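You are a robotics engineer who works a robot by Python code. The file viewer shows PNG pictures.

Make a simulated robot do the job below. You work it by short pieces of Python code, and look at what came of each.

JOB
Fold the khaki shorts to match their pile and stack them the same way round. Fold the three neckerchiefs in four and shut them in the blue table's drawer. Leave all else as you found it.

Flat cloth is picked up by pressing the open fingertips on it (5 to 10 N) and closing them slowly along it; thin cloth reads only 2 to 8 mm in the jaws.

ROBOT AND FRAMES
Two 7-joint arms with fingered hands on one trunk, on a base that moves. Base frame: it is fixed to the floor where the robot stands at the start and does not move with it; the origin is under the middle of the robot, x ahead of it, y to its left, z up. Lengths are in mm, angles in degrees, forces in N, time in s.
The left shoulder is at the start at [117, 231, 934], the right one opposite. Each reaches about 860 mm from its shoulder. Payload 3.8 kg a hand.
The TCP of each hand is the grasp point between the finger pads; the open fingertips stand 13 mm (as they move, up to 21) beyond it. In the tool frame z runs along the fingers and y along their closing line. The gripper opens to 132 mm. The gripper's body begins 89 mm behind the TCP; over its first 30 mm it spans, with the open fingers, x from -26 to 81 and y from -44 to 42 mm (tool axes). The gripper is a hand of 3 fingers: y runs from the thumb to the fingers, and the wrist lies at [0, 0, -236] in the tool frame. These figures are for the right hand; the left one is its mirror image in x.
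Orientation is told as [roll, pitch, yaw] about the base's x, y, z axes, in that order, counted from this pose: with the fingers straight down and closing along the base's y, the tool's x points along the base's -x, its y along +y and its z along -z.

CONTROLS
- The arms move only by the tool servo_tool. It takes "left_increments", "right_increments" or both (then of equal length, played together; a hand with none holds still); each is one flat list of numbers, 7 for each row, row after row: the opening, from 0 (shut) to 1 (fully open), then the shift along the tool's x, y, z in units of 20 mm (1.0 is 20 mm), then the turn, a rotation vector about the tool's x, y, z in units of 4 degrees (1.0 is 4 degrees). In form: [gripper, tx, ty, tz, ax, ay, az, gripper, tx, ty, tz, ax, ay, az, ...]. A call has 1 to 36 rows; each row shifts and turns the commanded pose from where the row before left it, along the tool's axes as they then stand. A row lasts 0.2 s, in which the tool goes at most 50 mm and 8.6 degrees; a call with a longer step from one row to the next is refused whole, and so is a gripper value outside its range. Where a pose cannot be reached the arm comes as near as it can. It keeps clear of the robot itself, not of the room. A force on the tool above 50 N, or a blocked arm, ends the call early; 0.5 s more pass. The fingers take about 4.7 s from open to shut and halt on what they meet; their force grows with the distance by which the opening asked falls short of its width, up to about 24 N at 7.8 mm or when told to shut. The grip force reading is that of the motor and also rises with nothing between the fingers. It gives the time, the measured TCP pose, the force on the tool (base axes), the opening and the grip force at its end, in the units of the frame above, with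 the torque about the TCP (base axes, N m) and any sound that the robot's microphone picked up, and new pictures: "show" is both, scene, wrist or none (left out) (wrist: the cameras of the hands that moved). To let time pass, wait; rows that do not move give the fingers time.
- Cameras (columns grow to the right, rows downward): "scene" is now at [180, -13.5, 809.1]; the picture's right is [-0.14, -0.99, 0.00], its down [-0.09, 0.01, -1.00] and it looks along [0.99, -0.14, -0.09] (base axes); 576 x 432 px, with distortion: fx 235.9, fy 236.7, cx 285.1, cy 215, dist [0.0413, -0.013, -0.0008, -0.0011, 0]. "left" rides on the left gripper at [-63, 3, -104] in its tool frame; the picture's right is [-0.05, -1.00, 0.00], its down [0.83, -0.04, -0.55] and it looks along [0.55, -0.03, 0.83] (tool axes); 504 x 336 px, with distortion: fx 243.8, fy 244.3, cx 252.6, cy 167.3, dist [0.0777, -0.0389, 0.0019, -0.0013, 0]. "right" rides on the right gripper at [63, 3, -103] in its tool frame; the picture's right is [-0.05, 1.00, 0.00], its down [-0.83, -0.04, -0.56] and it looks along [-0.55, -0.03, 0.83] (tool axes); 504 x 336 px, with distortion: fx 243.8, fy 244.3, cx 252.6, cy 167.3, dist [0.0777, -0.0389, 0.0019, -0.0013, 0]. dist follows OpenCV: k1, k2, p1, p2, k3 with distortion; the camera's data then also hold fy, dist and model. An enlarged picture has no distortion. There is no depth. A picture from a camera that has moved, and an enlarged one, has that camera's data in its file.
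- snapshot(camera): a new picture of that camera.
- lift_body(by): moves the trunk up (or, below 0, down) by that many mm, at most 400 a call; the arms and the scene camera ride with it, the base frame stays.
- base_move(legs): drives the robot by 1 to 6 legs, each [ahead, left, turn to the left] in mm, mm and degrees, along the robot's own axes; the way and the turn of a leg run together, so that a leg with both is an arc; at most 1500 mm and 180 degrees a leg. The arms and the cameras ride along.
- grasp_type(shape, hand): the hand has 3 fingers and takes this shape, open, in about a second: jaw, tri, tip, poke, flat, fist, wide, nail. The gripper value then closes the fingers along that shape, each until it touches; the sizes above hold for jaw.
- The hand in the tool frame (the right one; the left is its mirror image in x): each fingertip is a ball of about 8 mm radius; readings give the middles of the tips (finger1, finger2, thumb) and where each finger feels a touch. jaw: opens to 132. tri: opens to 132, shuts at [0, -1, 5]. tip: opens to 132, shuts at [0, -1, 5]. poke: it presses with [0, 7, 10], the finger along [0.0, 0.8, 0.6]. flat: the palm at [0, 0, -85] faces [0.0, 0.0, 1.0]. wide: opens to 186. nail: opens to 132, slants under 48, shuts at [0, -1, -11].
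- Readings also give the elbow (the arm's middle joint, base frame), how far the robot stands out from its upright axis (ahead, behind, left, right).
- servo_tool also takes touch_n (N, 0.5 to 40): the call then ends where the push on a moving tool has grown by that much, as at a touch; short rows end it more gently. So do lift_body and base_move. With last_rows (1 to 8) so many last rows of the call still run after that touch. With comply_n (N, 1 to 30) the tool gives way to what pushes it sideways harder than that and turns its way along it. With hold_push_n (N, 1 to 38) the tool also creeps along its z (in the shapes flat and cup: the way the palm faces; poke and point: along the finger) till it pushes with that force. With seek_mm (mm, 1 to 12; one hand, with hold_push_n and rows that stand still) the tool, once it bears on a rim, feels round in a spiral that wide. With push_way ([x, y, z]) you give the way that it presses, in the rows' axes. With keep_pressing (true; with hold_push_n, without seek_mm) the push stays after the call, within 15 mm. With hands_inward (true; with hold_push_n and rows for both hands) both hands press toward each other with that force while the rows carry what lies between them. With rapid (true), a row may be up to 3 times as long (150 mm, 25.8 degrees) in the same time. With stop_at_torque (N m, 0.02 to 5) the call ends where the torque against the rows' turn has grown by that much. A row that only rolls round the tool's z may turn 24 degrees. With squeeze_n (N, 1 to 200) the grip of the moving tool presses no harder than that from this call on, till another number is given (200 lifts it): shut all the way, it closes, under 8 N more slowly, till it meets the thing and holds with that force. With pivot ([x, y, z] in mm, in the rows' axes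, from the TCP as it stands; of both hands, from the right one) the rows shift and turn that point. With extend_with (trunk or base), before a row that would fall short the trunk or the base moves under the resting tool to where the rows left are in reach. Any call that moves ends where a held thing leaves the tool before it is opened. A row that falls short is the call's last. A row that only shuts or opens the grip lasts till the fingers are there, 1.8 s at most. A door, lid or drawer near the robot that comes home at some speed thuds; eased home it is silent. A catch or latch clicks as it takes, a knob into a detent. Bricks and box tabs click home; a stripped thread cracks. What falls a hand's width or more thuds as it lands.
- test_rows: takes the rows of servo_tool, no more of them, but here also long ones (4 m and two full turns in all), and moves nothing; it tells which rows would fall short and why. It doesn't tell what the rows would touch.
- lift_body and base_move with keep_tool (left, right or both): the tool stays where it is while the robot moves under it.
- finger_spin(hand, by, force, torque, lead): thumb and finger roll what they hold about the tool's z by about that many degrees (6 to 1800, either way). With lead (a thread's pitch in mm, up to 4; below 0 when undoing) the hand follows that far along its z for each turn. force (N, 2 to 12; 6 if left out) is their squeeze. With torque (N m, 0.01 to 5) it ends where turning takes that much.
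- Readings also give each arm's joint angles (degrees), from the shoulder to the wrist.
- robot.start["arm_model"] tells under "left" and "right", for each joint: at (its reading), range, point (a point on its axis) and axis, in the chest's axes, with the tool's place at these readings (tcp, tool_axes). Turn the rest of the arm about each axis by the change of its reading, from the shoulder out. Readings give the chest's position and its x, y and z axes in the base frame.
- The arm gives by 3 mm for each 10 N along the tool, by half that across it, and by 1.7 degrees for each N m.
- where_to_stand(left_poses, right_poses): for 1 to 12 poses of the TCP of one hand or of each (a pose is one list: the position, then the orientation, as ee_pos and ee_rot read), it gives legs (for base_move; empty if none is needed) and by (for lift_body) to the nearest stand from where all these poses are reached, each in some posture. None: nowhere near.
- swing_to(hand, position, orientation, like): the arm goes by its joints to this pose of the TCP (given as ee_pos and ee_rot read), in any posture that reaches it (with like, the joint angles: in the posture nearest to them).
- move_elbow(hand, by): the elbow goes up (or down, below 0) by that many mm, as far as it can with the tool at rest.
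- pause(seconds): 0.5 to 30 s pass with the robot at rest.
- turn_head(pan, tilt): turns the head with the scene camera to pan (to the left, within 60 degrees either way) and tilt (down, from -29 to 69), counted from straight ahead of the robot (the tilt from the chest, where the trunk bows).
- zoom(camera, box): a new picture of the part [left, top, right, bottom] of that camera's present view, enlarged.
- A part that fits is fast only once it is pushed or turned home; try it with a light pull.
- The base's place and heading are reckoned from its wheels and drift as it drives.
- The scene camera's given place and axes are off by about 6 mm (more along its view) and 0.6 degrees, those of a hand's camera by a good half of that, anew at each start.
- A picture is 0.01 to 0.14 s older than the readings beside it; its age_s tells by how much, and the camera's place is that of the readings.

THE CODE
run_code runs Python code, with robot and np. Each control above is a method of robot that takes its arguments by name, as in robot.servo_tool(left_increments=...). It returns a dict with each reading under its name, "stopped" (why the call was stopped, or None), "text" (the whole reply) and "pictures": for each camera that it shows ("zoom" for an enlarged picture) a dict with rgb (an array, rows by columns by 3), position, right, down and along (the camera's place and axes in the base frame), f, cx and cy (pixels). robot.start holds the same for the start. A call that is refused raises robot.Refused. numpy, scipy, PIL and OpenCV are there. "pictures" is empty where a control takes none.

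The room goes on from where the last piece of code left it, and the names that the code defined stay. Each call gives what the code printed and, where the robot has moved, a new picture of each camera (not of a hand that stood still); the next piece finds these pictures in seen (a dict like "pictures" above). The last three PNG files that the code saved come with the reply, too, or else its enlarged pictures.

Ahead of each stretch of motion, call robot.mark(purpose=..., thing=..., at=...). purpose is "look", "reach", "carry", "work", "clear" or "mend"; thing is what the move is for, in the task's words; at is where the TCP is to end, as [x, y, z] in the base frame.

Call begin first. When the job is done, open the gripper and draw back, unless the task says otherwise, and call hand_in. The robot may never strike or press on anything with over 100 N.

Request:
begin()

```text
The code runs in /workdir/runs/start0.
time_s: 0.0
left_ee_pos: [400.2, 182.5, 914.6]
left_ee_rot: [-0.1, 0.1, 0.6]
left_wrist_force: [0.0, 0.0, 0.0]
left_moment: [0.0, 0.0, 0.0]
left_opening: 131.8
left_finger_force: 0.0
left_shape: jaw
left_fingertips: [[-11.9, 73.9, 5.0], [12.6, 74.9, 5.0], [0.0, -75.3, 3.5]]
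left_joint angles: [154.6, 82.4, -78.1, 120.3, -54.1, 101.5, -14.2]
left_elbow: [304.1, 454.9, 1074.0]
right_ee_pos: [437.3, -258.9, 915.7]
right_ee_rot: [0.3, -0.1, -0.1]
right_wrist_force: [0.0, 0.0, 0.0]
right_moment: [0.0, 0.0, 0.0]
right_opening: 131.8
right_finger_force: 0.1
right_shape: jaw
right_fingertips: [[11.7, 73.7, 5.9], [-12.0, 73.8, 4.9], [0.3, -75.5, 4.1]]
right_joint angles: [155.4, 91.5, -84.3, 113.8, 120.9, -105.1, -31.2]
right_elbow: [268.0, -489.1, 1058.1]
trunk travel left (down, up): [-215.0, 267.0]
robot x, y, heading: [-2.1, -0.6, 0.2]
stands out: [490.0, 300.0, 520.0, 560.0]
chest position: [71.5, 0.2, 921.5]
chest axes: [[0.7954, 0.0, -0.6061], [0.0, 1.0, 0.0], [0.6061, 0.0, 0.7954]]
head pan, tilt: [-7.9, 5.0]
at 0 s; pictures: scene, right, left
```

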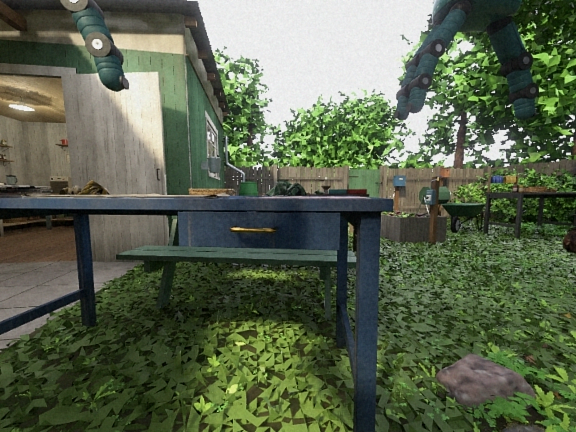

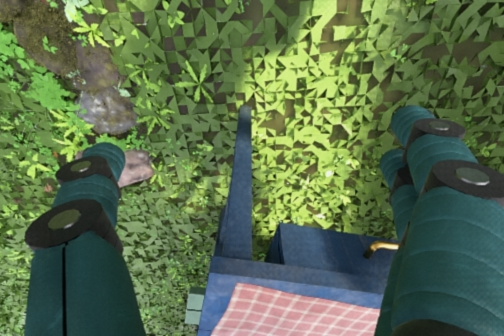

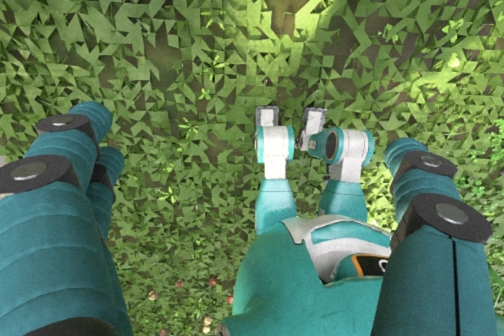

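```python
for k,v in robot.start.items():
    if k=='pictures':
        for c,p in v.items():
            print(c,{a:(b if a!='rgb' else b.shape) for a,b in p.items()})
    else: print(k,v)
print([m for m in dir(robot) if not m.startswith('_')])
```

```text
stopped None
text time_s: 0.0
left_ee_pos: [400.2, 182.5, 914.6]
left_ee_rot: [-0.1, 0.1, 0.6]
left_wrist_force: [0.0, 0.0, 0.0]
left_moment: [0.0, 0.0, 0.0]
left_opening: 131.8
left_finger_force: 0.0
left_shape: jaw
left_fingertips: [[-11.9, 73.9, 5.0], [12.6, 74.9, 5.0], [0.0, -75.3, 3.5]]
left_joint angles: [154.6, 82.4, -78.1, 120.3, -54.1, 101.5, -14.2]
left_elbow: [304.1, 454.9, 1074.0]
right_ee_pos: [437.3, -258.9, 915.7]
right_ee_rot: [0.3, -0.1, -0.1]
right_wrist_force: [0.0, 0.0, 0.0]
right_moment: [0.0, 0.0, 0.0]
right_opening: 131.8
right_finger_force: 0.1
right_shape: jaw
right_fingertips: [[11.7, 73.7, 5.9], [-12.0, 73.8, 4.9], [0.3, -75.5, 4.1]]
right_joint angles: [155.4, 91.5, -84.3, 113.8, 120.9, -105.1, -31.2]
right_elbow: [268.0, -489.1, 1058.1]
trunk travel left (down, up): [-215.0, 267.0]
robot x, y, heading: [-2.1, -0.6, 0.2]
stands out: [490.0, 300.0, 520.0, 560.0]
chest position: [71.5, 0.2, 921.5]
chest axes: [[0.7954, 0.0, -0.6061], [0.0, 1.0, 0.0], [0.6061, 0.0, 0.7954]]
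head pan, tilt: [-7.9, 5.0]
time_s 0.0
left_ee_pos [400.2, 182.5, 914.6]
left_ee_rot [-0.1, 0.1, 0.6]
left_wrist_force [0.0, 0.0, 0.0]
left_moment [0.0, 0.0, 0.0]
left_opening 131.8
left_finger_force 0.0
left_shape jaw
left_fingertips [[-11.9, 73.9, 5.0], [12.6, 74.9, 5.0], [0.0, -75.3, 3.5]]
left_joint angles [154.6, 82.4, -78.1, 120.3, -54.1, 101.5, -14.2]
left_elbow [304.1, 454.9, 1074.0]
right_ee_pos [437.3, -258.9, 915.7]
right_ee_rot [0.3, -0.1, -0.1]
right_wrist_force [0.0, 0.0, 0.0]
right_moment [0.0, 0.0, 0.0]
right_opening 131.8
right_finger_force 0.1
right_shape jaw
right_fingertips [[11.7, 73.7, 5.9], [-12.0, 73.8, 4.9], [0.3, -75.5, 4.1]]
right_joint angles [155.4, 91.5, -84.3, 113.8, 120.9, -105.1, -31.2]
right_elbow [268.0, -489.1, 1058.1]
trunk travel left (down, up) [-215.0, 267.0]
robot x, y, heading [-2.1, -0.6, 0.2]
stands out [490.0, 300.0, 520.0, 560.0]
chest position [71.5, 0.2, 921.5]
chest axes [[0.7954, 0.0, -0.6061], [0.0, 1.0, 0.0], [0.6061, 0.0, 0.7954]]
head pan, tilt [-7.9, 5.0]
scene {'position': array([180. , -13.5, 809.1]), 'right': array([-0.1378, -0.9905,  0.    ]), 'down': array([-0.0862,  0.012 , -0.9962]), 'along': array([ 0.9867, -0.1373, -0.0871]), 'f': 235.9, 'cx': 285.1, 'cy': 215.0, 'fy': 236.7, 'dist': array([ 0.0413, -0.013 , -0.0008, -0.0011,  0.    ]), 'model': 'radial', 'age_s': 0.044, 'rgb': (432, 576, 3)}
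right {'position': array([ 373.9, -255.3, 1019.4]), 'right': array([0.0536, 0.9986, 0.0064]), 'down': array([ 0.83  , -0.0482,  0.5557]), 'along': array([ 0.5552, -0.0245, -0.8313]), 'f': 243.8, 'cx': 252.6, 'cy': 167.3, 'fy': 244.3, 'dist': array([ 0.0777, -0.0389,  0.0019, -0.0013,  0.    ]), 'model': 'radial', 'age_s': 0.041, 'rgb': (336, 504, 3)}
left {'position': array([ 464.2,  185.8, 1018.5]), 'right': array([ 0.0622, -0.9981,  0.0015]), 'down': array([-0.8291, -0.0508,  0.5568]), 'along': array([-0.5557, -0.0359, -0.8306]), 'f': 243.8, 'cx': 252.6, 'cy': 167.3, 'fy': 244.3, 'dist': array([ 0.0777, -0.0389,  0.0019, -0.0013,  0.    ]), 'model': 'radial', 'age_s': 0.034, 'rgb': (336, 504, 3)}
arm_model {'left': {'at': [154.63, 82.35, -78.08, 120.31, -54.15, 101.51, -14.16], 'range': [[-66.0, 170.0], [-23.0, 147.0], [-147.0, 147.0], [2.0, 144.0], [-164.0, 164.0], [-115.0, 115.0], [-172.0, 172.0]], 'point': [[20.0, 173.9, 0.0], [28.7, 231.4, 37.1], [46.1, 304.4, 98.1], [92.5, 455.4, 262.0], [107.3, 374.7, 318.7], [122.8, 183.0, 381.7], [156.1, 182.9, 338.0]], 'axis': [[0.0, -0.9553, -0.2955], [-0.9036, -0.1266, 0.4093], [-0.1799, -0.7548, -0.6308], [0.9644, -0.009, -0.2644], [-0.0766, 0.9472, -0.3115], [0.7701, 0.2547, 0.5849], [-0.6053, 0.0021, 0.796]], 'slides': [False, False, False, False, False, False, False], 'tcp': [265.8, 182.5, 193.6], 'tool_axes': [[-0.7959, -0.0104, -0.6053], [-0.007, 1.0, -0.008], [0.6053, -0.0021, -0.796]]}, 'right': {'at': [155.36, 91.49, -84.28, 113.8, 120.92, -105.08, -31.19], 'range': [[-66.0, 170.0], [-23.0, 147.0], [-147.0, 147.0], [2.0, 144.0], [-164.0, 164.0], [-115.0, 115.0], [-172.0, 172.0]], 'point': [[20.0, -173.9, 0.0], [28.5, -231.4, 37.2], [39.4, -313.3, 87.4], [74.0, -488.9, 228.1], [103.3, -427.1, 300.6], [151.3, -260.4,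 404.8], [184.7, -260.1, 361.2]], 'axis': [[0.0, -0.9553, 0.2955], [0.9089, -0.1232, -0.3983], [0.1128, -0.8471, 0.5194], [-0.9444, 0.0711, 0.321], [0.237, 0.8238, 0.5149], [0.6807, -0.519, 0.517], [0.6076, 0.0058, -0.7942]], 'slides': [False, False, False, False, False, False, False], 'tcp': [294.9, -259.0, 217.1], 'tool_axes': [[-0.7942, 0.0013, -0.6076], [-0.0025, 1.0, 0.0053], [0.6076, 0.0058, -0.7942]]}}
['Refused', 'start']
at 0 s; pictures: none, as the robot has not moved
```

```python
from PIL import Image
import cv2
def rd(r, keys=None):
    for k,v in r.items():
        if k in('text','pictures'): continue
        if keys is None or any(s in k for s in keys): print(k,v)
robot.mark(purpose="look", thing="the table with shorts and neckerchiefs", at=[437,-259,1180])
r=robot.lift_body(by=260)
print(r['text'])
r=robot.turn_head(pan=10,tilt=30)
print(r['text'])
print({a:(b if a!='rgb' else b.shape) for a,b in r['pictures']['scene'].items()})
```

```text
time_s: 3.8
left_ee_pos: [401.1, 182.3, 1171.6]
left_ee_rot: [-0.2, 0.4, 0.6]
left_wrist_force: [0.0, 0.1, 0.1]
left_moment: [-0.02, 0.01, 0.0]
left_opening: 131.8
left_finger_force: 0.0
left_shape: jaw
left_fingertips: [[-11.9, 73.9, 5.0], [12.6, 74.9, 5.0], [0.0, -75.3, 3.5]]
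left_joint angles: [101.0, 63.7, -52.0, 103.5, -68.5, 112.4, -20.6]
left_elbow: [278.0, 425.0, 1285.1]
right_ee_pos: [438.6, -259.0, 1173.4]
right_ee_rot: [0.4, 0.2, -0.2]
right_wrist_force: [-0.2, -0.5, -0.5]
right_moment: [0.07, -0.04, 0.0]
right_opening: 131.8
right_finger_force: 0.1
right_shape: jaw
right_fingertips: [[11.7, 73.7, 5.9], [-12.0, 73.8, 4.9], [0.3, -75.5, 4.1]]
right_joint angles: [96.7, 69.8, -50.4, 95.2, 106.4, -115.1, -36.9]
right_elbow: [256.1, -455.2, 1275.0]
trunk travel left (down, up): [-475.0, 7.0]
robot x, y, heading: [-2.0, -0.6, 0.2]
stands out: [490.0, 280.0, 500.0, 530.0]
chest position: [-11.8, 0.1, 1179.3]
chest axes: [[0.9886, 0.0, -0.1506], [0.0, 1.0, 0.0], [0.1506, 0.0, 0.9886]]
head pan, tilt: [-7.9, 5.0]
time_s: 5.0
left_ee_pos: [400.1, 182.3, 1173.5]
left_ee_rot: [-0.2, 0.2, 0.6]
left_wrist_force: [-0.3, -0.2, -0.2]
left_moment: [0.03, -0.06, 0.0]
left_opening: 131.8
left_finger_force: 0.0
left_shape: jaw
left_fingertips: [[-11.9, 73.9, 5.0], [12.6, 74.9, 5.0], [0.0, -75.3, 3.5]]
left_joint angles: [101.1, 63.8, -51.9, 103.5, -68.5, 112.5, -20.5]
left_elbow: [277.0, 424.9, 1286.0]
right_ee_pos: [437.9, -259.0, 1175.1]
right_ee_rot: [0.3, 0.0, -0.2]
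right_wrist_force: [-0.7, -0.7, 0.0]
right_moment: [0.11, -0.11, 0.0]
right_opening: 131.8
right_finger_force: 0.1
right_shape: jaw
right_fingertips: [[11.7, 73.7, 5.9], [-12.0, 73.8, 4.9], [0.3, -75.5, 4.1]]
right_joint angles: [96.9, 69.9, -50.4, 95.3, 106.4, -115.2, -36.8]
right_elbow: [255.0, -454.9, 1276.1]
trunk travel left (down, up): [-475.0, 7.0]
robot x, y, heading: [-2.1, -0.6, 0.2]
stands out: [490.0, 280.0, 500.0, 530.0]
chest position: [-12.5, 0.1, 1179.1]
chest axes: [[0.9887, 0.0, -0.1499], [0.0, 1.0, 0.0], [0.1499, 0.0, 0.9887]]
head pan, tilt: [9.9, 29.9]
{'position': array([ 202.2,   16.5, 1057.7]), 'right': array([ 0.1723, -0.985 ,  0.    ]), 'down': array([-0.4913, -0.086 , -0.8668]), 'along': array([ 0.8538,  0.1494, -0.4987]), 'f': 235.9, 'cx': 285.1, 'cy': 215.0, 'fy': 236.7, 'dist': array([ 0.0413, -0.013 , -0.0008, -0.0011,  0.    ]), 'model': 'radial', 'age_s': 0.037, 'rgb': (432, 576, 3)}
at 5 s; pictures: scene, right, left
```

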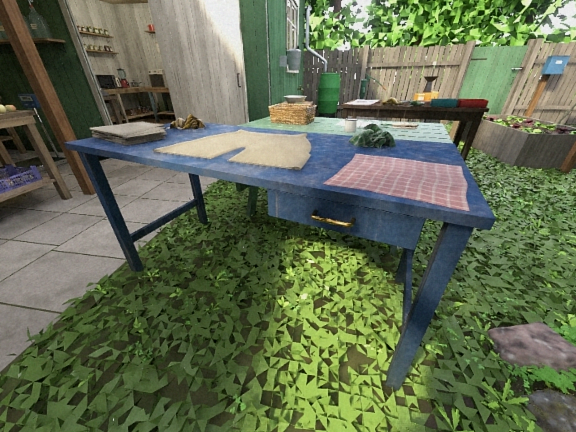

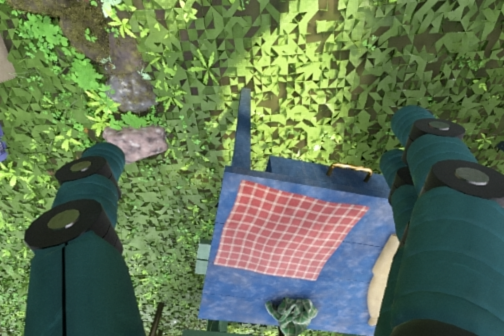

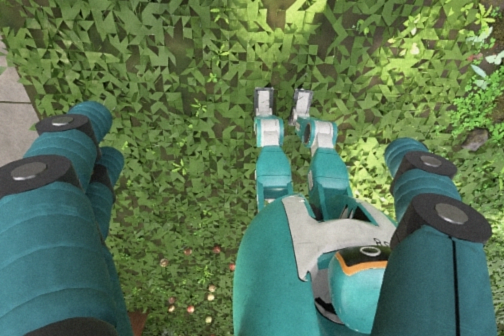

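```python
def sv(p,name,scale=1):
    im=Image.fromarray(p['rgb'] if isinstance(p,dict) else p)
    if scale!=1: im=im.resize((int(im.width*scale),int(im.height*scale)),Image.LANCZOS)
    im.save(name)
S0=seen['scene']; R0=seen['right']
z1=robot.zoom(camera='scene',box=[60,90,220,190])['pictures']['zoom']; sv(z1,'z1.png')
z2=robot.zoom(camera='scene',box=[150,100,330,200])['pictures']['zoom']; sv(z2,'z2.png')
z3=robot.zoom(camera='scene',box=[300,100,510,250])['pictures']['zoom']; sv(z3,'z3.png')
print({a:(b if a!='rgb' else b.shape) for a,b in z1.items()})
```

```text
{'position': array([ 202.2,   16.5, 1057.7]), 'right': array([ 0.1723, -0.985 ,  0.    ]), 'down': array([-0.4913, -0.086 , -0.8668]), 'along': array([ 0.8538,  0.1494, -0.4987]), 'f': 878.9, 'cx': 814.7, 'cy': 491.0, 'age_s': 0.037, 'rgb': (435, 576, 3)}
at 5 s; pictures: z1.png, z2.png, z3.png
```

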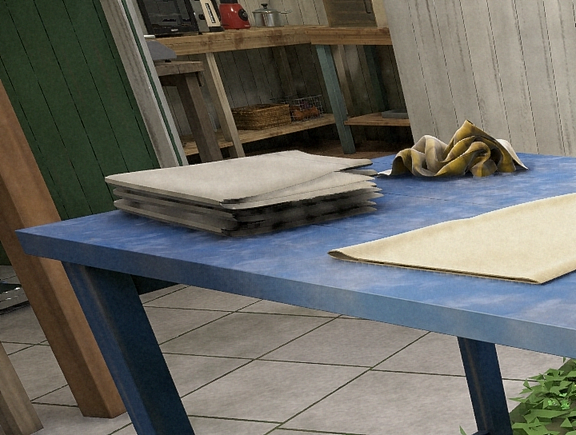

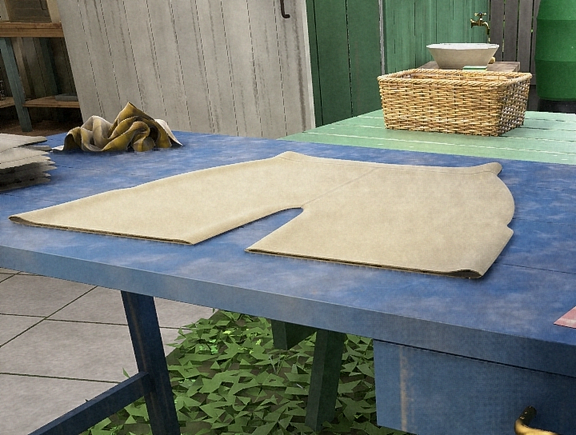

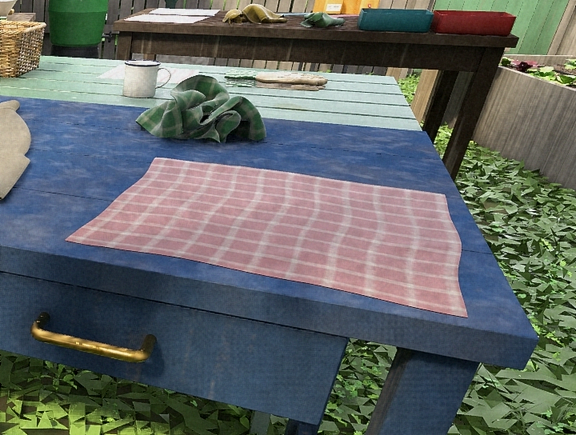

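```python
def K_of(p):
    return np.array([[p['f'],0,p['cx']],[0,p.get('fy',p['f']),p['cy']],[0,0,1.]])
def D_of(p):
    return np.array(p['dist'],float) if p.get('dist') is not None else np.zeros(5)
def Rm(p): return np.array([p['right'],p['down'],p['along']],float)
def ray(p,u,v):
    n=cv2.undistortPointsIter(np.array([[[u,v]]],float),K_of(p),D_of(p),None,None,(3,50,1e-9))[0,0] if hasattr(cv2,'undistortPointsIter') else cv2.undistortPoints(np.array([[[u,v]]],float),K_of(p),D_of(p))[0,0]
    d=Rm(p).T@np.array([n[0],n[1],1.]); return np.array(p['position'],float),d/np.linalg.norm(d)
def onz(p,u,v,z):
    o,d=ray(p,u,v); return o+d*(z-o[2])/d[2]
def tri(*obs):
    A=np.zeros((3,3));b=np.zeros(3);rs=[]
    for p,u,v in obs:
        o,d=ray(p,u,v);M=np.eye(3)-np.outer(d,d);A+=M;b+=M@o;rs.append((o,M))
    x=np.linalg.solve(A,b); return x.round(1),[round(float(np.linalg.norm(M@(x-o))),1) for o,M in rs]
def proj(p,P):
    P=np.asarray(P,float).reshape(-1,3); c=(P-np.array(p['position']))@Rm(p).T
    zc=np.where(c[:,2]>1,c[:,2],np.nan)
    x=c[:,0]/zc;y=c[:,1]/zc;k1,k2,p1,p2,k3=D_of(p);r2=x*x+y*y
    s=1+k1*r2+k2*r2*r2+k3*r2**3
    xd=x*s+2*p1*x*y+p2*(r2+2*x*x);yd=y*s+p1*(r2+2*y*y)+2*p2*x*y
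    if np.any(D_of(p)!=0):
        xd=np.where(r2>2.6,np.nan,xd)
    K=K_of(p);return np.stack([K[0,0]*xd+K[0,2],K[1,1]*yd+K[1,2]],1)
def topview(ps,z,xr,yr,s=1.0,grid=50,name=None):
    # image: up = +x, left = +y
    if isinstance(ps,dict): ps=[ps]
    H=int((xr[1]-xr[0])*s);W=int((yr[1]-yr[0])*s)
    X=xr[1]-(np.arange(H)+.5)/s;Y=yr[1]-(np.arange(W)+.5)/s
    XX,YY=np.meshgrid(X,Y,indexing='ij');P=np.stack([XX,YY,np.full_like(XX,z)],-1).reshape(-1,3)
    out=np.zeros((H,W,3),np.uint8)
    for p in ps:
        uv=np.nan_to_num(proj(p,P),nan=-1e4).reshape(H,W,2).astype(np.float32)
        im=cv2.remap(p['rgb'],uv[...,0],uv[...,1],cv2.INTER_CUBIC)
        h,w=p['rgb'].shape[:2];m=(uv[...,0]>=0)&(uv[...,0]<w-1)&(uv[...,1]>=0)&(uv[...,1]<h-1)
        out[m]=im[m]
    raw=out.copy()
    if grid:
        ov=out.copy()
        for x in range(int(np.ceil(xr[0]/grid))*grid,int(xr[1])+1,grid):
            r=int((xr[1]-x)*s);cv2.line(ov,(0,r),(W,r),(255,255,255),1)
        for y in range(int(np.ceil(yr[0]/grid))*grid,int(yr[1])+1,grid):
            c=int((yr[1]-y)*s);cv2.line(ov,(c,0),(c,H),(255,255,255),1)
        out=cv2.addWeighted(ov,.3,out,.7,0)
        for x in range(int(np.ceil(xr[0]/grid))*grid,int(xr[1])+1,grid):
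            cv2.putText(out,str(x),(2,int((xr[1]-x)*s)+4),cv2.FONT_HERSHEY_SIMPLEX,.4,(255,255,0),1,cv2.LINE_AA)
        for y in range(int(np.ceil(yr[0]/grid))*grid,int(yr[1])+1,grid):
            cv2.putText(out,str(y),(int((yr[1]-y)*s)-14,H-4),cv2.FONT_HERSHEY_SIMPLEX,.4,(255,255,0),1,cv2.LINE_AA)
    if name: Image.fromarray(out).save(name)
    return raw
St=robot.start['pictures']
print('corner',tri((St['scene'],392,199),(S0,495,219),(R0,226,168),(St['right'],211,257)))
print('red NR',tri((z3,467,317),(R0,241,181),(St['right'],236,283)))
print('red NL',tri((z3,66,240),(R0,368,207)))
print('red FR',tri((z3,444,194),(R0,214,263)))
print('red FL',tri((z3,156,157),(R0,317,280)))
print('handle',tri((St['scene'],254,230),(S0,332,221),(R0,349,167)))
```

```text
corner (array([ 688.2, -332.3,  798.3]), [0.4, 7.7, 3.6, 10.6])
red NR (array([ 726.4, -299.8,  804. ]), [2.6, 1.8, 1.9])
red NL (array([827.1,  18.4, 806.2]), [2.1, 2.1])
red FR (array([1027.8, -407.1,  810.9]), [1.0, 1.0])
red FL (array([1124.4,  -89.9,  814.9]), [4.0, 4.0])
handle (array([757.7, -14.3, 724.9]), [3.8, 2.1, 3.0])
at 5 s; pictures: none, as the robot has not moved
```

```python
_=topview([S0,z1,z2,z3],802,(600,1800),(-600,1400),s=0.6,grid=100,name='t.png')
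_=topview([R0],802,(600,1500),(-600,400),s=0.8,grid=100,name='t2.png')
```

```text
at 5 s; pictures: t.png, t2.png
```

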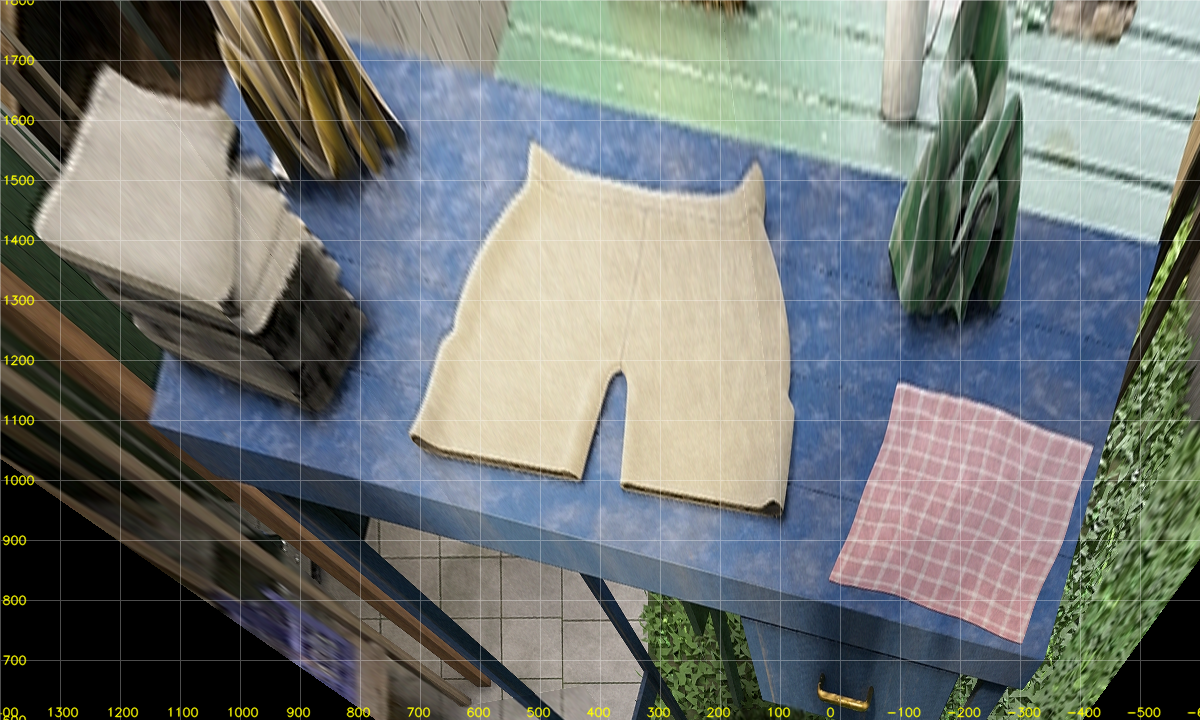

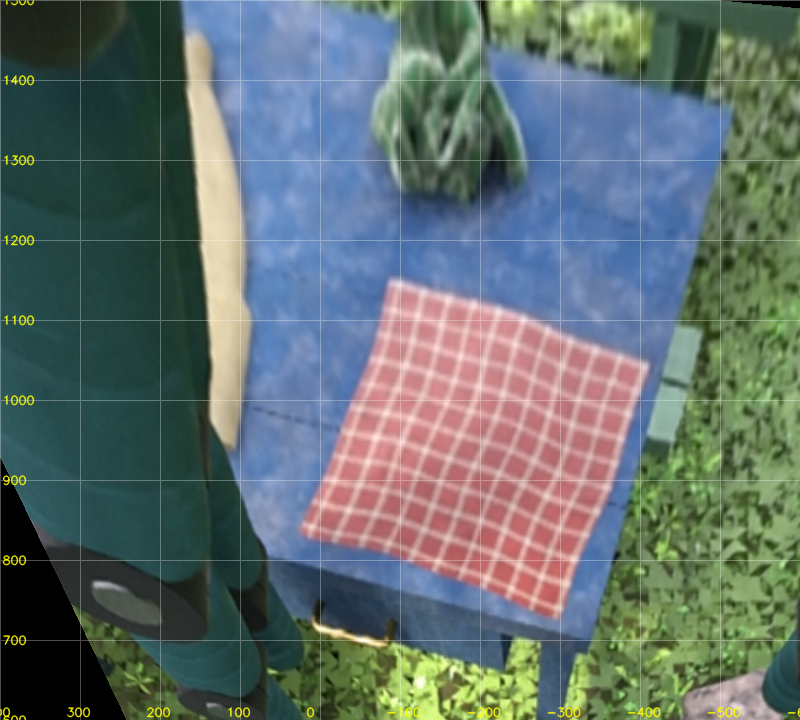

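```python
a=robot.zoom(camera='scene',box=[84,108,176,160])['pictures']['zoom']; sv(a,'a.png',1.6)
b=robot.zoom(camera='scene',box=[340,80,460,150])['pictures']['zoom']; sv(b,'b.png',1.6)
c=robot.zoom(camera='left',box=[170,70,450,336])['pictures']['zoom']; sv(c,'c.png',1.6)
L0=robot.snapshot(camera='left')['pictures']['left']
Ls=St['left']
print('foot toe',onz(L0,265,88,30),onz(L0,303,92,30))
```

```text
foot toe [110.54365097  98.34231701  30.        ] [101.81452303 -95.93974982  30.        ]
at 5 s; pictures: a.png, b.png, c.png
```

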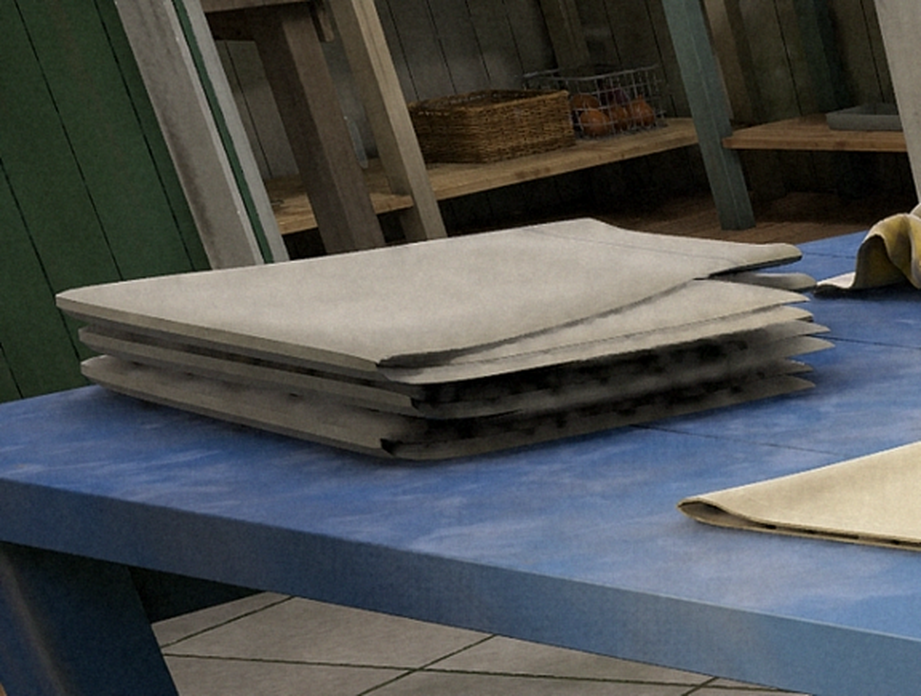

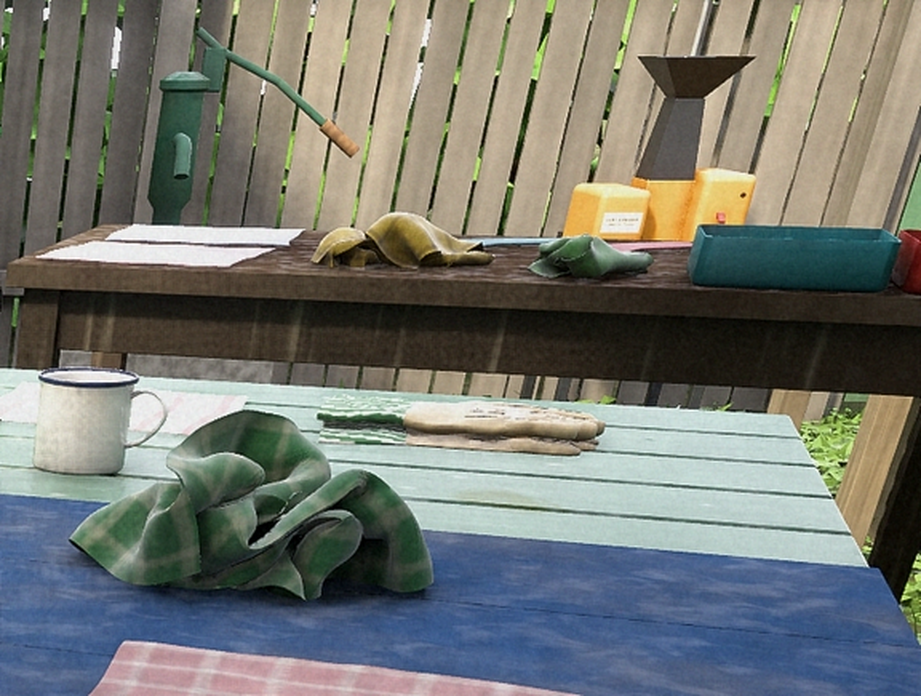

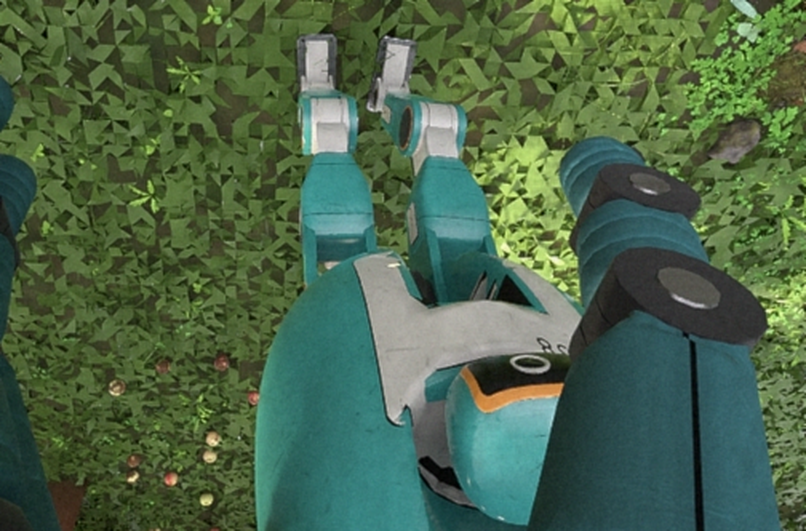

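```python
from scipy.spatial.transform import Rotation as Ro, Slerp
RD=np.diag([-1.,1,-1])
def R_of(rpy): return Ro.from_euler('xyz',rpy,degrees=True).as_matrix()@RD
def rpy_of(R): return Ro.from_matrix(R@RD).as_euler('xyz',degrees=True)
for px in [(295,196),(300,200),(283,197),(272,178),(268,128),(268,145)]:
    print(px,[onz(L0,*px,z).round(0).tolist() for z in (450,700,800,900,1000)])
for px in [(300,217),(277,180),(275,128)]:
    print('start',px,[onz(Ls,*px,z).round(0).tolist() for z in (400,500,600,700,800)])
TH=-14.8
def mkT(o,th):
    c,s=np.cos(np.radians(th)),np.sin(np.radians(th))
    return dict(o=np.array(o,float),th=th,U=np.array([c,s]),V=np.array([-s,c]))
T=mkT([698,-337],TH)
def W(u,v,z): xy=T['o']+u*T['U']+v*T['V']; return np.array([xy[0],xy[1],z])
def UV(p): d=np.asarray(p[:2],float)-T['o']; return np.array([d@T['U'],d@T['V']]+list(p[2:3])).round(1)
for u in (400,480,560,640):
    try:
        r=robot.where_to_stand(left_poses=[list(W(u,1000,805))+[0,0,-90+TH]])
        print(u,r['text'])
    except Exception as e: print(u,e)
```

```text
(295, 196) [[-232.0, -47.0, 450.0], [-21.0, 23.0, 700.0], [63.0, 51.0, 800.0], [147.0, 79.0, 900.0], [231.0, 107.0, 1000.0]]
(300, 200) [[-254.0, -73.0, 450.0], [-37.0, 5.0, 700.0], [50.0, 36.0, 800.0], [137.0, 68.0, 900.0], [224.0, 99.0, 1000.0]]
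(283, 197) [[-241.0, 5.0, 450.0], [-28.0, 59.0, 700.0], [57.0, 81.0, 800.0], [143.0, 103.0, 900.0], [228.0, 125.0, 1000.0]]
(272, 178) [[-140.0, 64.0, 450.0], [43.0, 101.0, 700.0], [116.0, 116.0, 800.0], [189.0, 130.0, 900.0], [262.0, 145.0, 1000.0]]
(268, 128) [[87.0, 104.0, 450.0], [201.0, 128.0, 700.0], [246.0, 138.0, 800.0], [292.0, 148.0, 900.0], [338.0, 158.0, 1000.0]]
(268, 145) [[16.0, 97.0, 450.0], [151.0, 123.0, 700.0], [206.0, 134.0, 800.0], [260.0, 145.0, 900.0], [314.0, 156.0, 1000.0]]
start (300, 217) [[-149.0, -20.0, 400.0], [-50.0, 13.0, 500.0], [50.0, 46.0, 600.0], [149.0, 80.0, 700.0], [248.0, 113.0, 800.0]]
start (277, 180) [[7.0, 79.0, 400.0], [81.0, 96.0, 500.0], [155.0, 114.0, 600.0], [229.0, 131.0, 700.0], [303.0, 148.0, 800.0]]
start (275, 128) [[184.0, 106.0, 400.0], [229.0, 119.0, 500.0], [275.0, 132.0, 600.0], [320.0, 144.0, 700.0], [365.0, 157.0, 800.0]]
400 legs: [[750.0, 300.0, 0.0]]
by: -100.0
480 legs: [[750.0, 225.0, 0.0], [0.0, 0.0, -30.0]]
by: -100.0
560 legs: [[750.0, 450.0, 0.0], [0.0, 0.0, -60.0]]
by: -100.0
640 legs: [[825.0, 525.0, 0.0], [0.0, 0.0, -60.0]]
by: -100.0
at 5 s; pictures: scene
```

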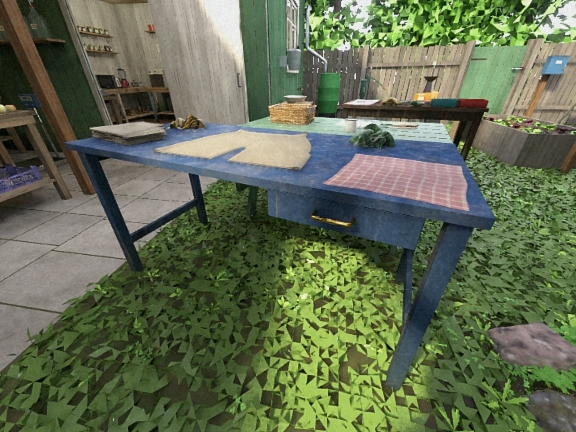

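```python
for n,px in dict(post=(88,193),tabL=(67,198),legNL=(137,270),legFL=(203,222),legNR=(392,388),stone=(495,340)).items():
    p=onz(S0,*px,0); print(n,p.round(0),UV(p))
for n,px in dict(hemLo=(9,219),hemLi=(192,244),hemRi=(246,251),hemRo=(482,277),crotch=(302,208),wL=(287,153),wR=(500,165),wM=(378,165)).items():
    p=onz(z2,*px,806); print(n,p.round(0),UV(p))
for n,px in dict(tl=(15,230),).items():
    p=onz(z1,*px,802); print(n,p.round(0),UV(p))
for n,px,z in [('pileNL',(57/1.6,298/1.6),850),('pileNR',(380/1.6,362/1.6),850),('FL',(590/1.6,220/1.6),850),('FR',(795/1.6,250/1.6),850),('botNR',(410/1.6,460/1.6),802),('botNL',(85/1.6,380/1.6),802),('botFR',(815/1.6,390/1.6),802)]:
    p=onz(a,*px,z); print(n,p.round(0),UV(p))
```

```text
post [2108. 2432.    0.] [ 656.  3037.4    0. ]
tabL [1969. 2527.    0.] [ 497.7 3093.9    0. ]
legNL [1166. 1136.    0.] [  75.9 1543.2    0. ]
legFL [1775. 1000.    0.] [ 699.8 1568.1    0. ]
legNR [ 748. -314.    0.] [43.  34.8  0. ]
stone [1041. -823.    0.] [ 456. -382.    0.]
hemLo [1048.  697.  806.] [  73.8 1089.1  806. ]
hemLi [987. 426. 806.] [ 84.8 812.  806. ]
hemRi [973. 357. 806.] [ 88.8 741.  806. ]
hemRo [932.  93. 806.] [116.7 475.1 806. ]
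crotch [1162.  355.  806.] [272.1 787.9 806. ]
wL [1520.  500.  806.] [ 580.8 1019.6  806. ]
wR [1482.  127.  806.] [639.2 648.7 806. ]
wM [1448.  321.  806.] [556.7 828.  806. ]
tl [1095. 1152.  802.] [   4.  1540.8  802. ]
pileNL [1173. 1080.  850.] [  96.7 1491.5  850. ]
pileNR [1079.  839.  850.] [  68.1 1233.9  850. ]
FL [1405.  991.  850.] [ 344.  1464.3  850. ]
FR [1341.  831.  850.] [ 323.4 1293.9  850. ]
botNR [1113.  871.  802.] [  92.2 1273.8  802. ]
botNL [1222. 1137.  802.] [ 130.2 1558.6  802. ]
botFR [1262.  782.  802.] [ 259.8 1226.1  802. ]
at 5 s; pictures: none, as the robot has not moved
```

```python
ST={}
def upd(r):
    for k,v in r.items():
        if k not in('text','pictures'): ST[k]=v
    return r
upd(robot.start)
ST['robot x, y, heading']=[-2.1,-0.6,0.2]
def leg_to(x,y,h,frm=None):
    x0,y0,h0=frm if frm is not None else ST['robot x, y, heading']
    c,s=np.cos(np.radians(h0)),np.sin(np.radians(h0))
    d=np.array([c*(x-x0)+s*(y-y0),-s*(x-x0)+c*(y-y0)]);ph=np.radians(h-h0)
    if abs(ph)>1e-4:
        Vm=np.array([[np.sin(ph),-(1-np.cos(ph))],[1-np.cos(ph),np.sin(ph)]])/ph; d=np.linalg.solve(Vm,d)
    return [float(d[0]),float(d[1]),float(h-h0)]
p=W(-430,1090,0); lg=leg_to(p[0],p[1],TH); print(p,lg)
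robot.mark(purpose="reach", thing="khaki shorts", at=[float(p[0]+430),float(p[1]+75),1173])
r=upd(robot.base_move(legs=[lg])); print(r['text'])
r=upd(robot.turn_head(pan=0,tilt=28))
S1=r['pictures']['scene']
```

```text
[560.70181905 826.67916949   0.        ] [454.4187049919683, 894.6385137746054, -15.0]
time_s: 13.2
left_ee_pos: [1004.3, 884.1, 1174.9]
left_ee_rot: [-0.2, 0.1, -15.3]
left_wrist_force: [-0.4, 0.1, -0.3]
left_moment: [-0.03, -0.06, 0.0]
left_opening: 131.8
left_finger_force: 0.1
left_shape: jaw
left_fingertips: [[-11.9, 73.9, 5.0], [12.6, 74.9, 5.0], [0.0, -75.3, 3.5]]
left_joint angles: [101.3, 63.8, -51.9, 103.5, -68.4, 112.5, -20.5]
left_elbow: [953.0, 1152.0, 1286.1]
right_ee_pos: [919.2, 449.4, 1175.9]
right_ee_rot: [0.4, -0.1, -16.1]
right_wrist_force: [-0.1, -0.1, -0.4]
right_moment: [0.03, 0.0, -0.01]
right_opening: 131.8
right_finger_force: 0.1
right_shape: jaw
right_fingertips: [[11.7, 73.7, 5.9], [-12.0, 73.8, 4.9], [0.3, -75.5, 4.1]]
right_joint angles: [96.9, 69.9, -50.3, 95.3, 106.4, -115.2, -36.8]
right_elbow: [690.0, 311.1, 1275.8]
trunk travel left (down, up): [-476.0, 6.0]
robot x, y, heading: [567.2, 820.6, -15.7]
stands out: [490.0, 280.0, 500.0, 530.0]
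chest position: [557.6, 821.9, 1179.1]
chest axes: [[0.9509, -0.271, -0.1496], [0.2742, 0.9617, 0.0004], [0.1438, -0.0414, 0.9887]]
head pan, tilt: [9.9, 29.9]
at 14 s; pictures: scene, right, left
```

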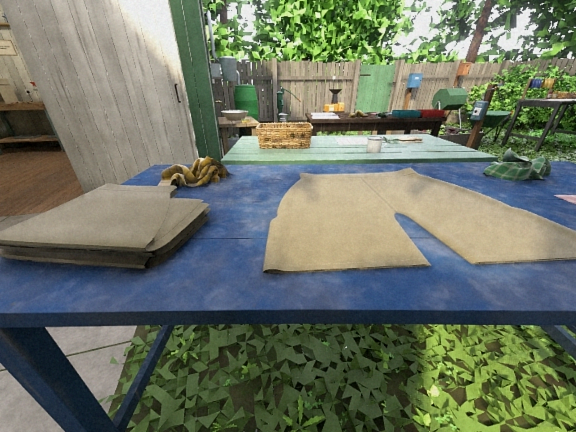

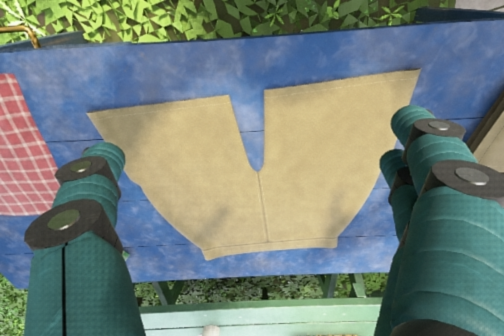

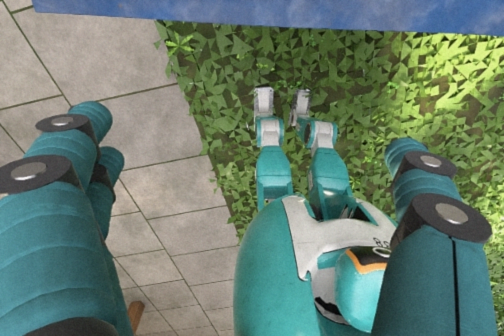

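```python
R1=seen['right'];S1=seen['scene'];L1=seen['left']
def zm(cam,box,name=None,sc=1.5):
    p=robot.zoom(camera=cam,box=[int(x) for x in box])['pictures']['zoom']
    if name: sv(p,name,sc)
    return p
zp=zm('scene',[0,160,230,290],'a.png',1.8)
zs=zm('right',[70,40,440,290])
print('hemLo',tri((S1,264,272),(R1,420,69)))
print('hemLi',tri((S1,431,265),(R1,265,89)))
print('hemRi',tri((S1,474,263),(R1,229,95)))
print('crotch',tri((S1,395,213),(R1,258,172)))
print('wL',tri((S1,302,173),(R1,336,247)))
print('wR',tri((S1,411,168),(R1,206,260)))
def tv(ps,z,ur,vr,s=1.0,grid=50,name=None):
    # top view in table coordinates
    if isinstance(ps,dict): ps=[ps]
    q=[]
    Mx=np.array([[*T['U'],0],[*T['V'],0],[0,0,1.]])
    for p in ps:
        d=dict(p); d['position']=Mx@(np.array(p['position'])-np.array([*T['o'],0]))
        for k in('right','down','along'): d[k]=Mx@np.array(p[k])
        q.append(d)
    return topview(q,z,ur,vr,s,grid,name)
_=tv([R1,zs],802,(-60,760),(300,1300),s=1.0,name='t.png')
_=tv([S1,zp],802,(-60,760),(400,1650),s=0.9,name='t2.png')
```

```text
hemLo (array([1052.2,  718.7,  811.9]), [4.1, 4.1])
hemLi (array([996.1, 451.1, 807.5]), [0.9, 0.9])
hemRi (array([982.6, 381.6, 808.3]), [2.3, 2.3])
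crotch (array([1177.2,  376.1,  802.2]), [1.8, 1.8])
wL (array([1479.4,  505.1,  820.9]), [4.9, 4.9])
wR (array([1410.7,  135.9,  823.2]), [2.3, 2.3])
at 14 s; pictures: a.png, t.png, t2.png
```

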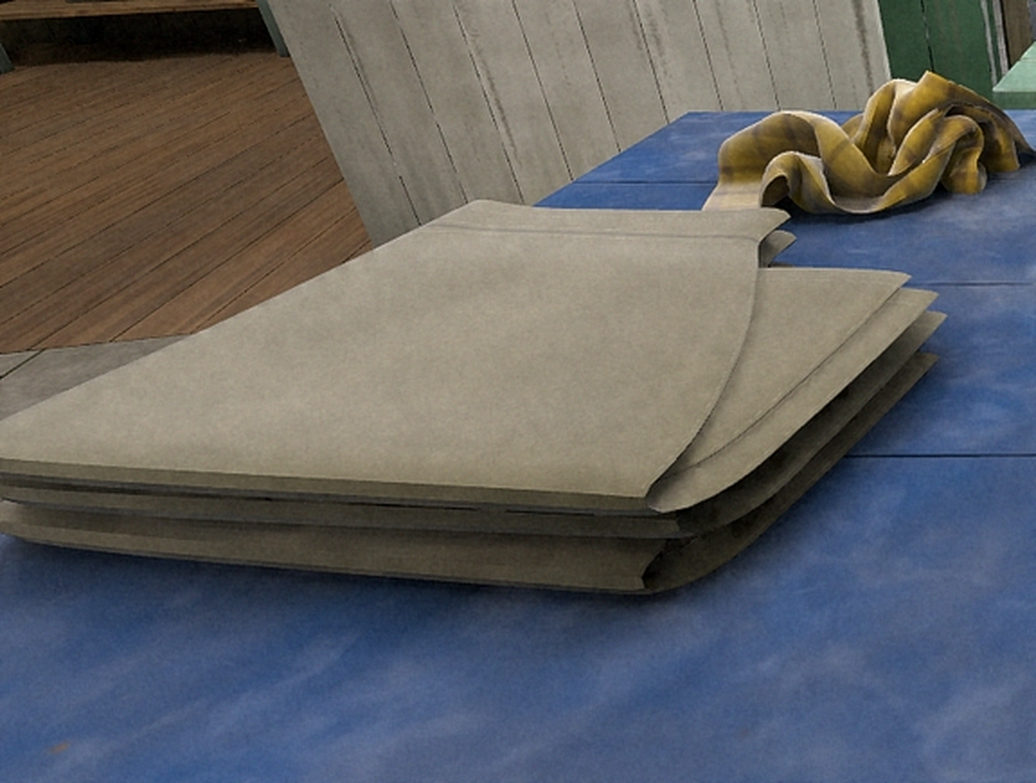

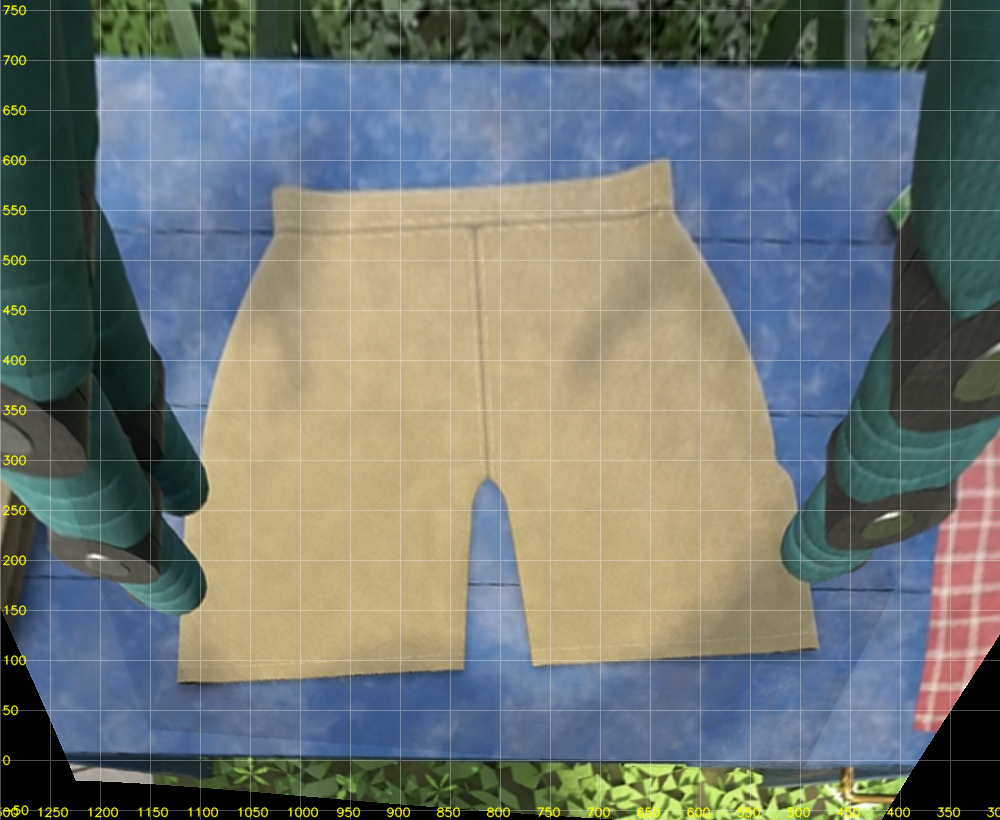

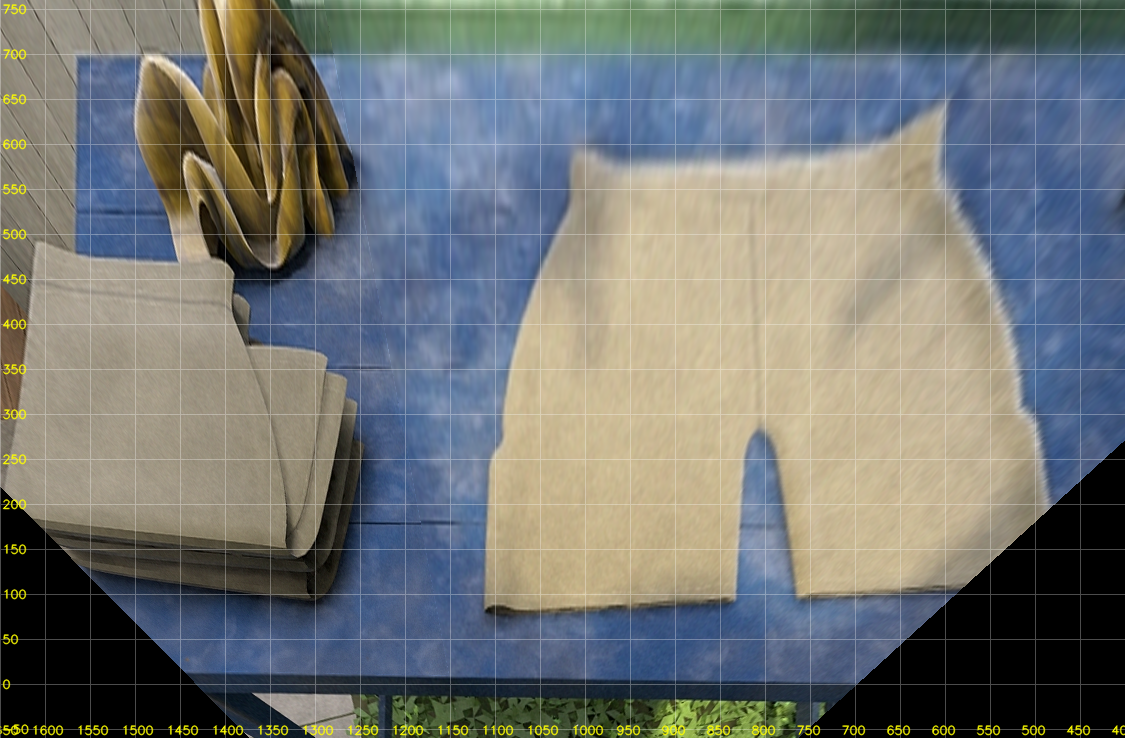

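```python
za=zm('scene',[130,175,220,275],'a.png',1.8)
zb=zm('scene',[0,215,90,280],'b.png',1.6)
zc=zm('scene',[150,145,240,200],'c.png',1.6)
```

```text
at 14 s; pictures: a.png, b.png, c.png
```

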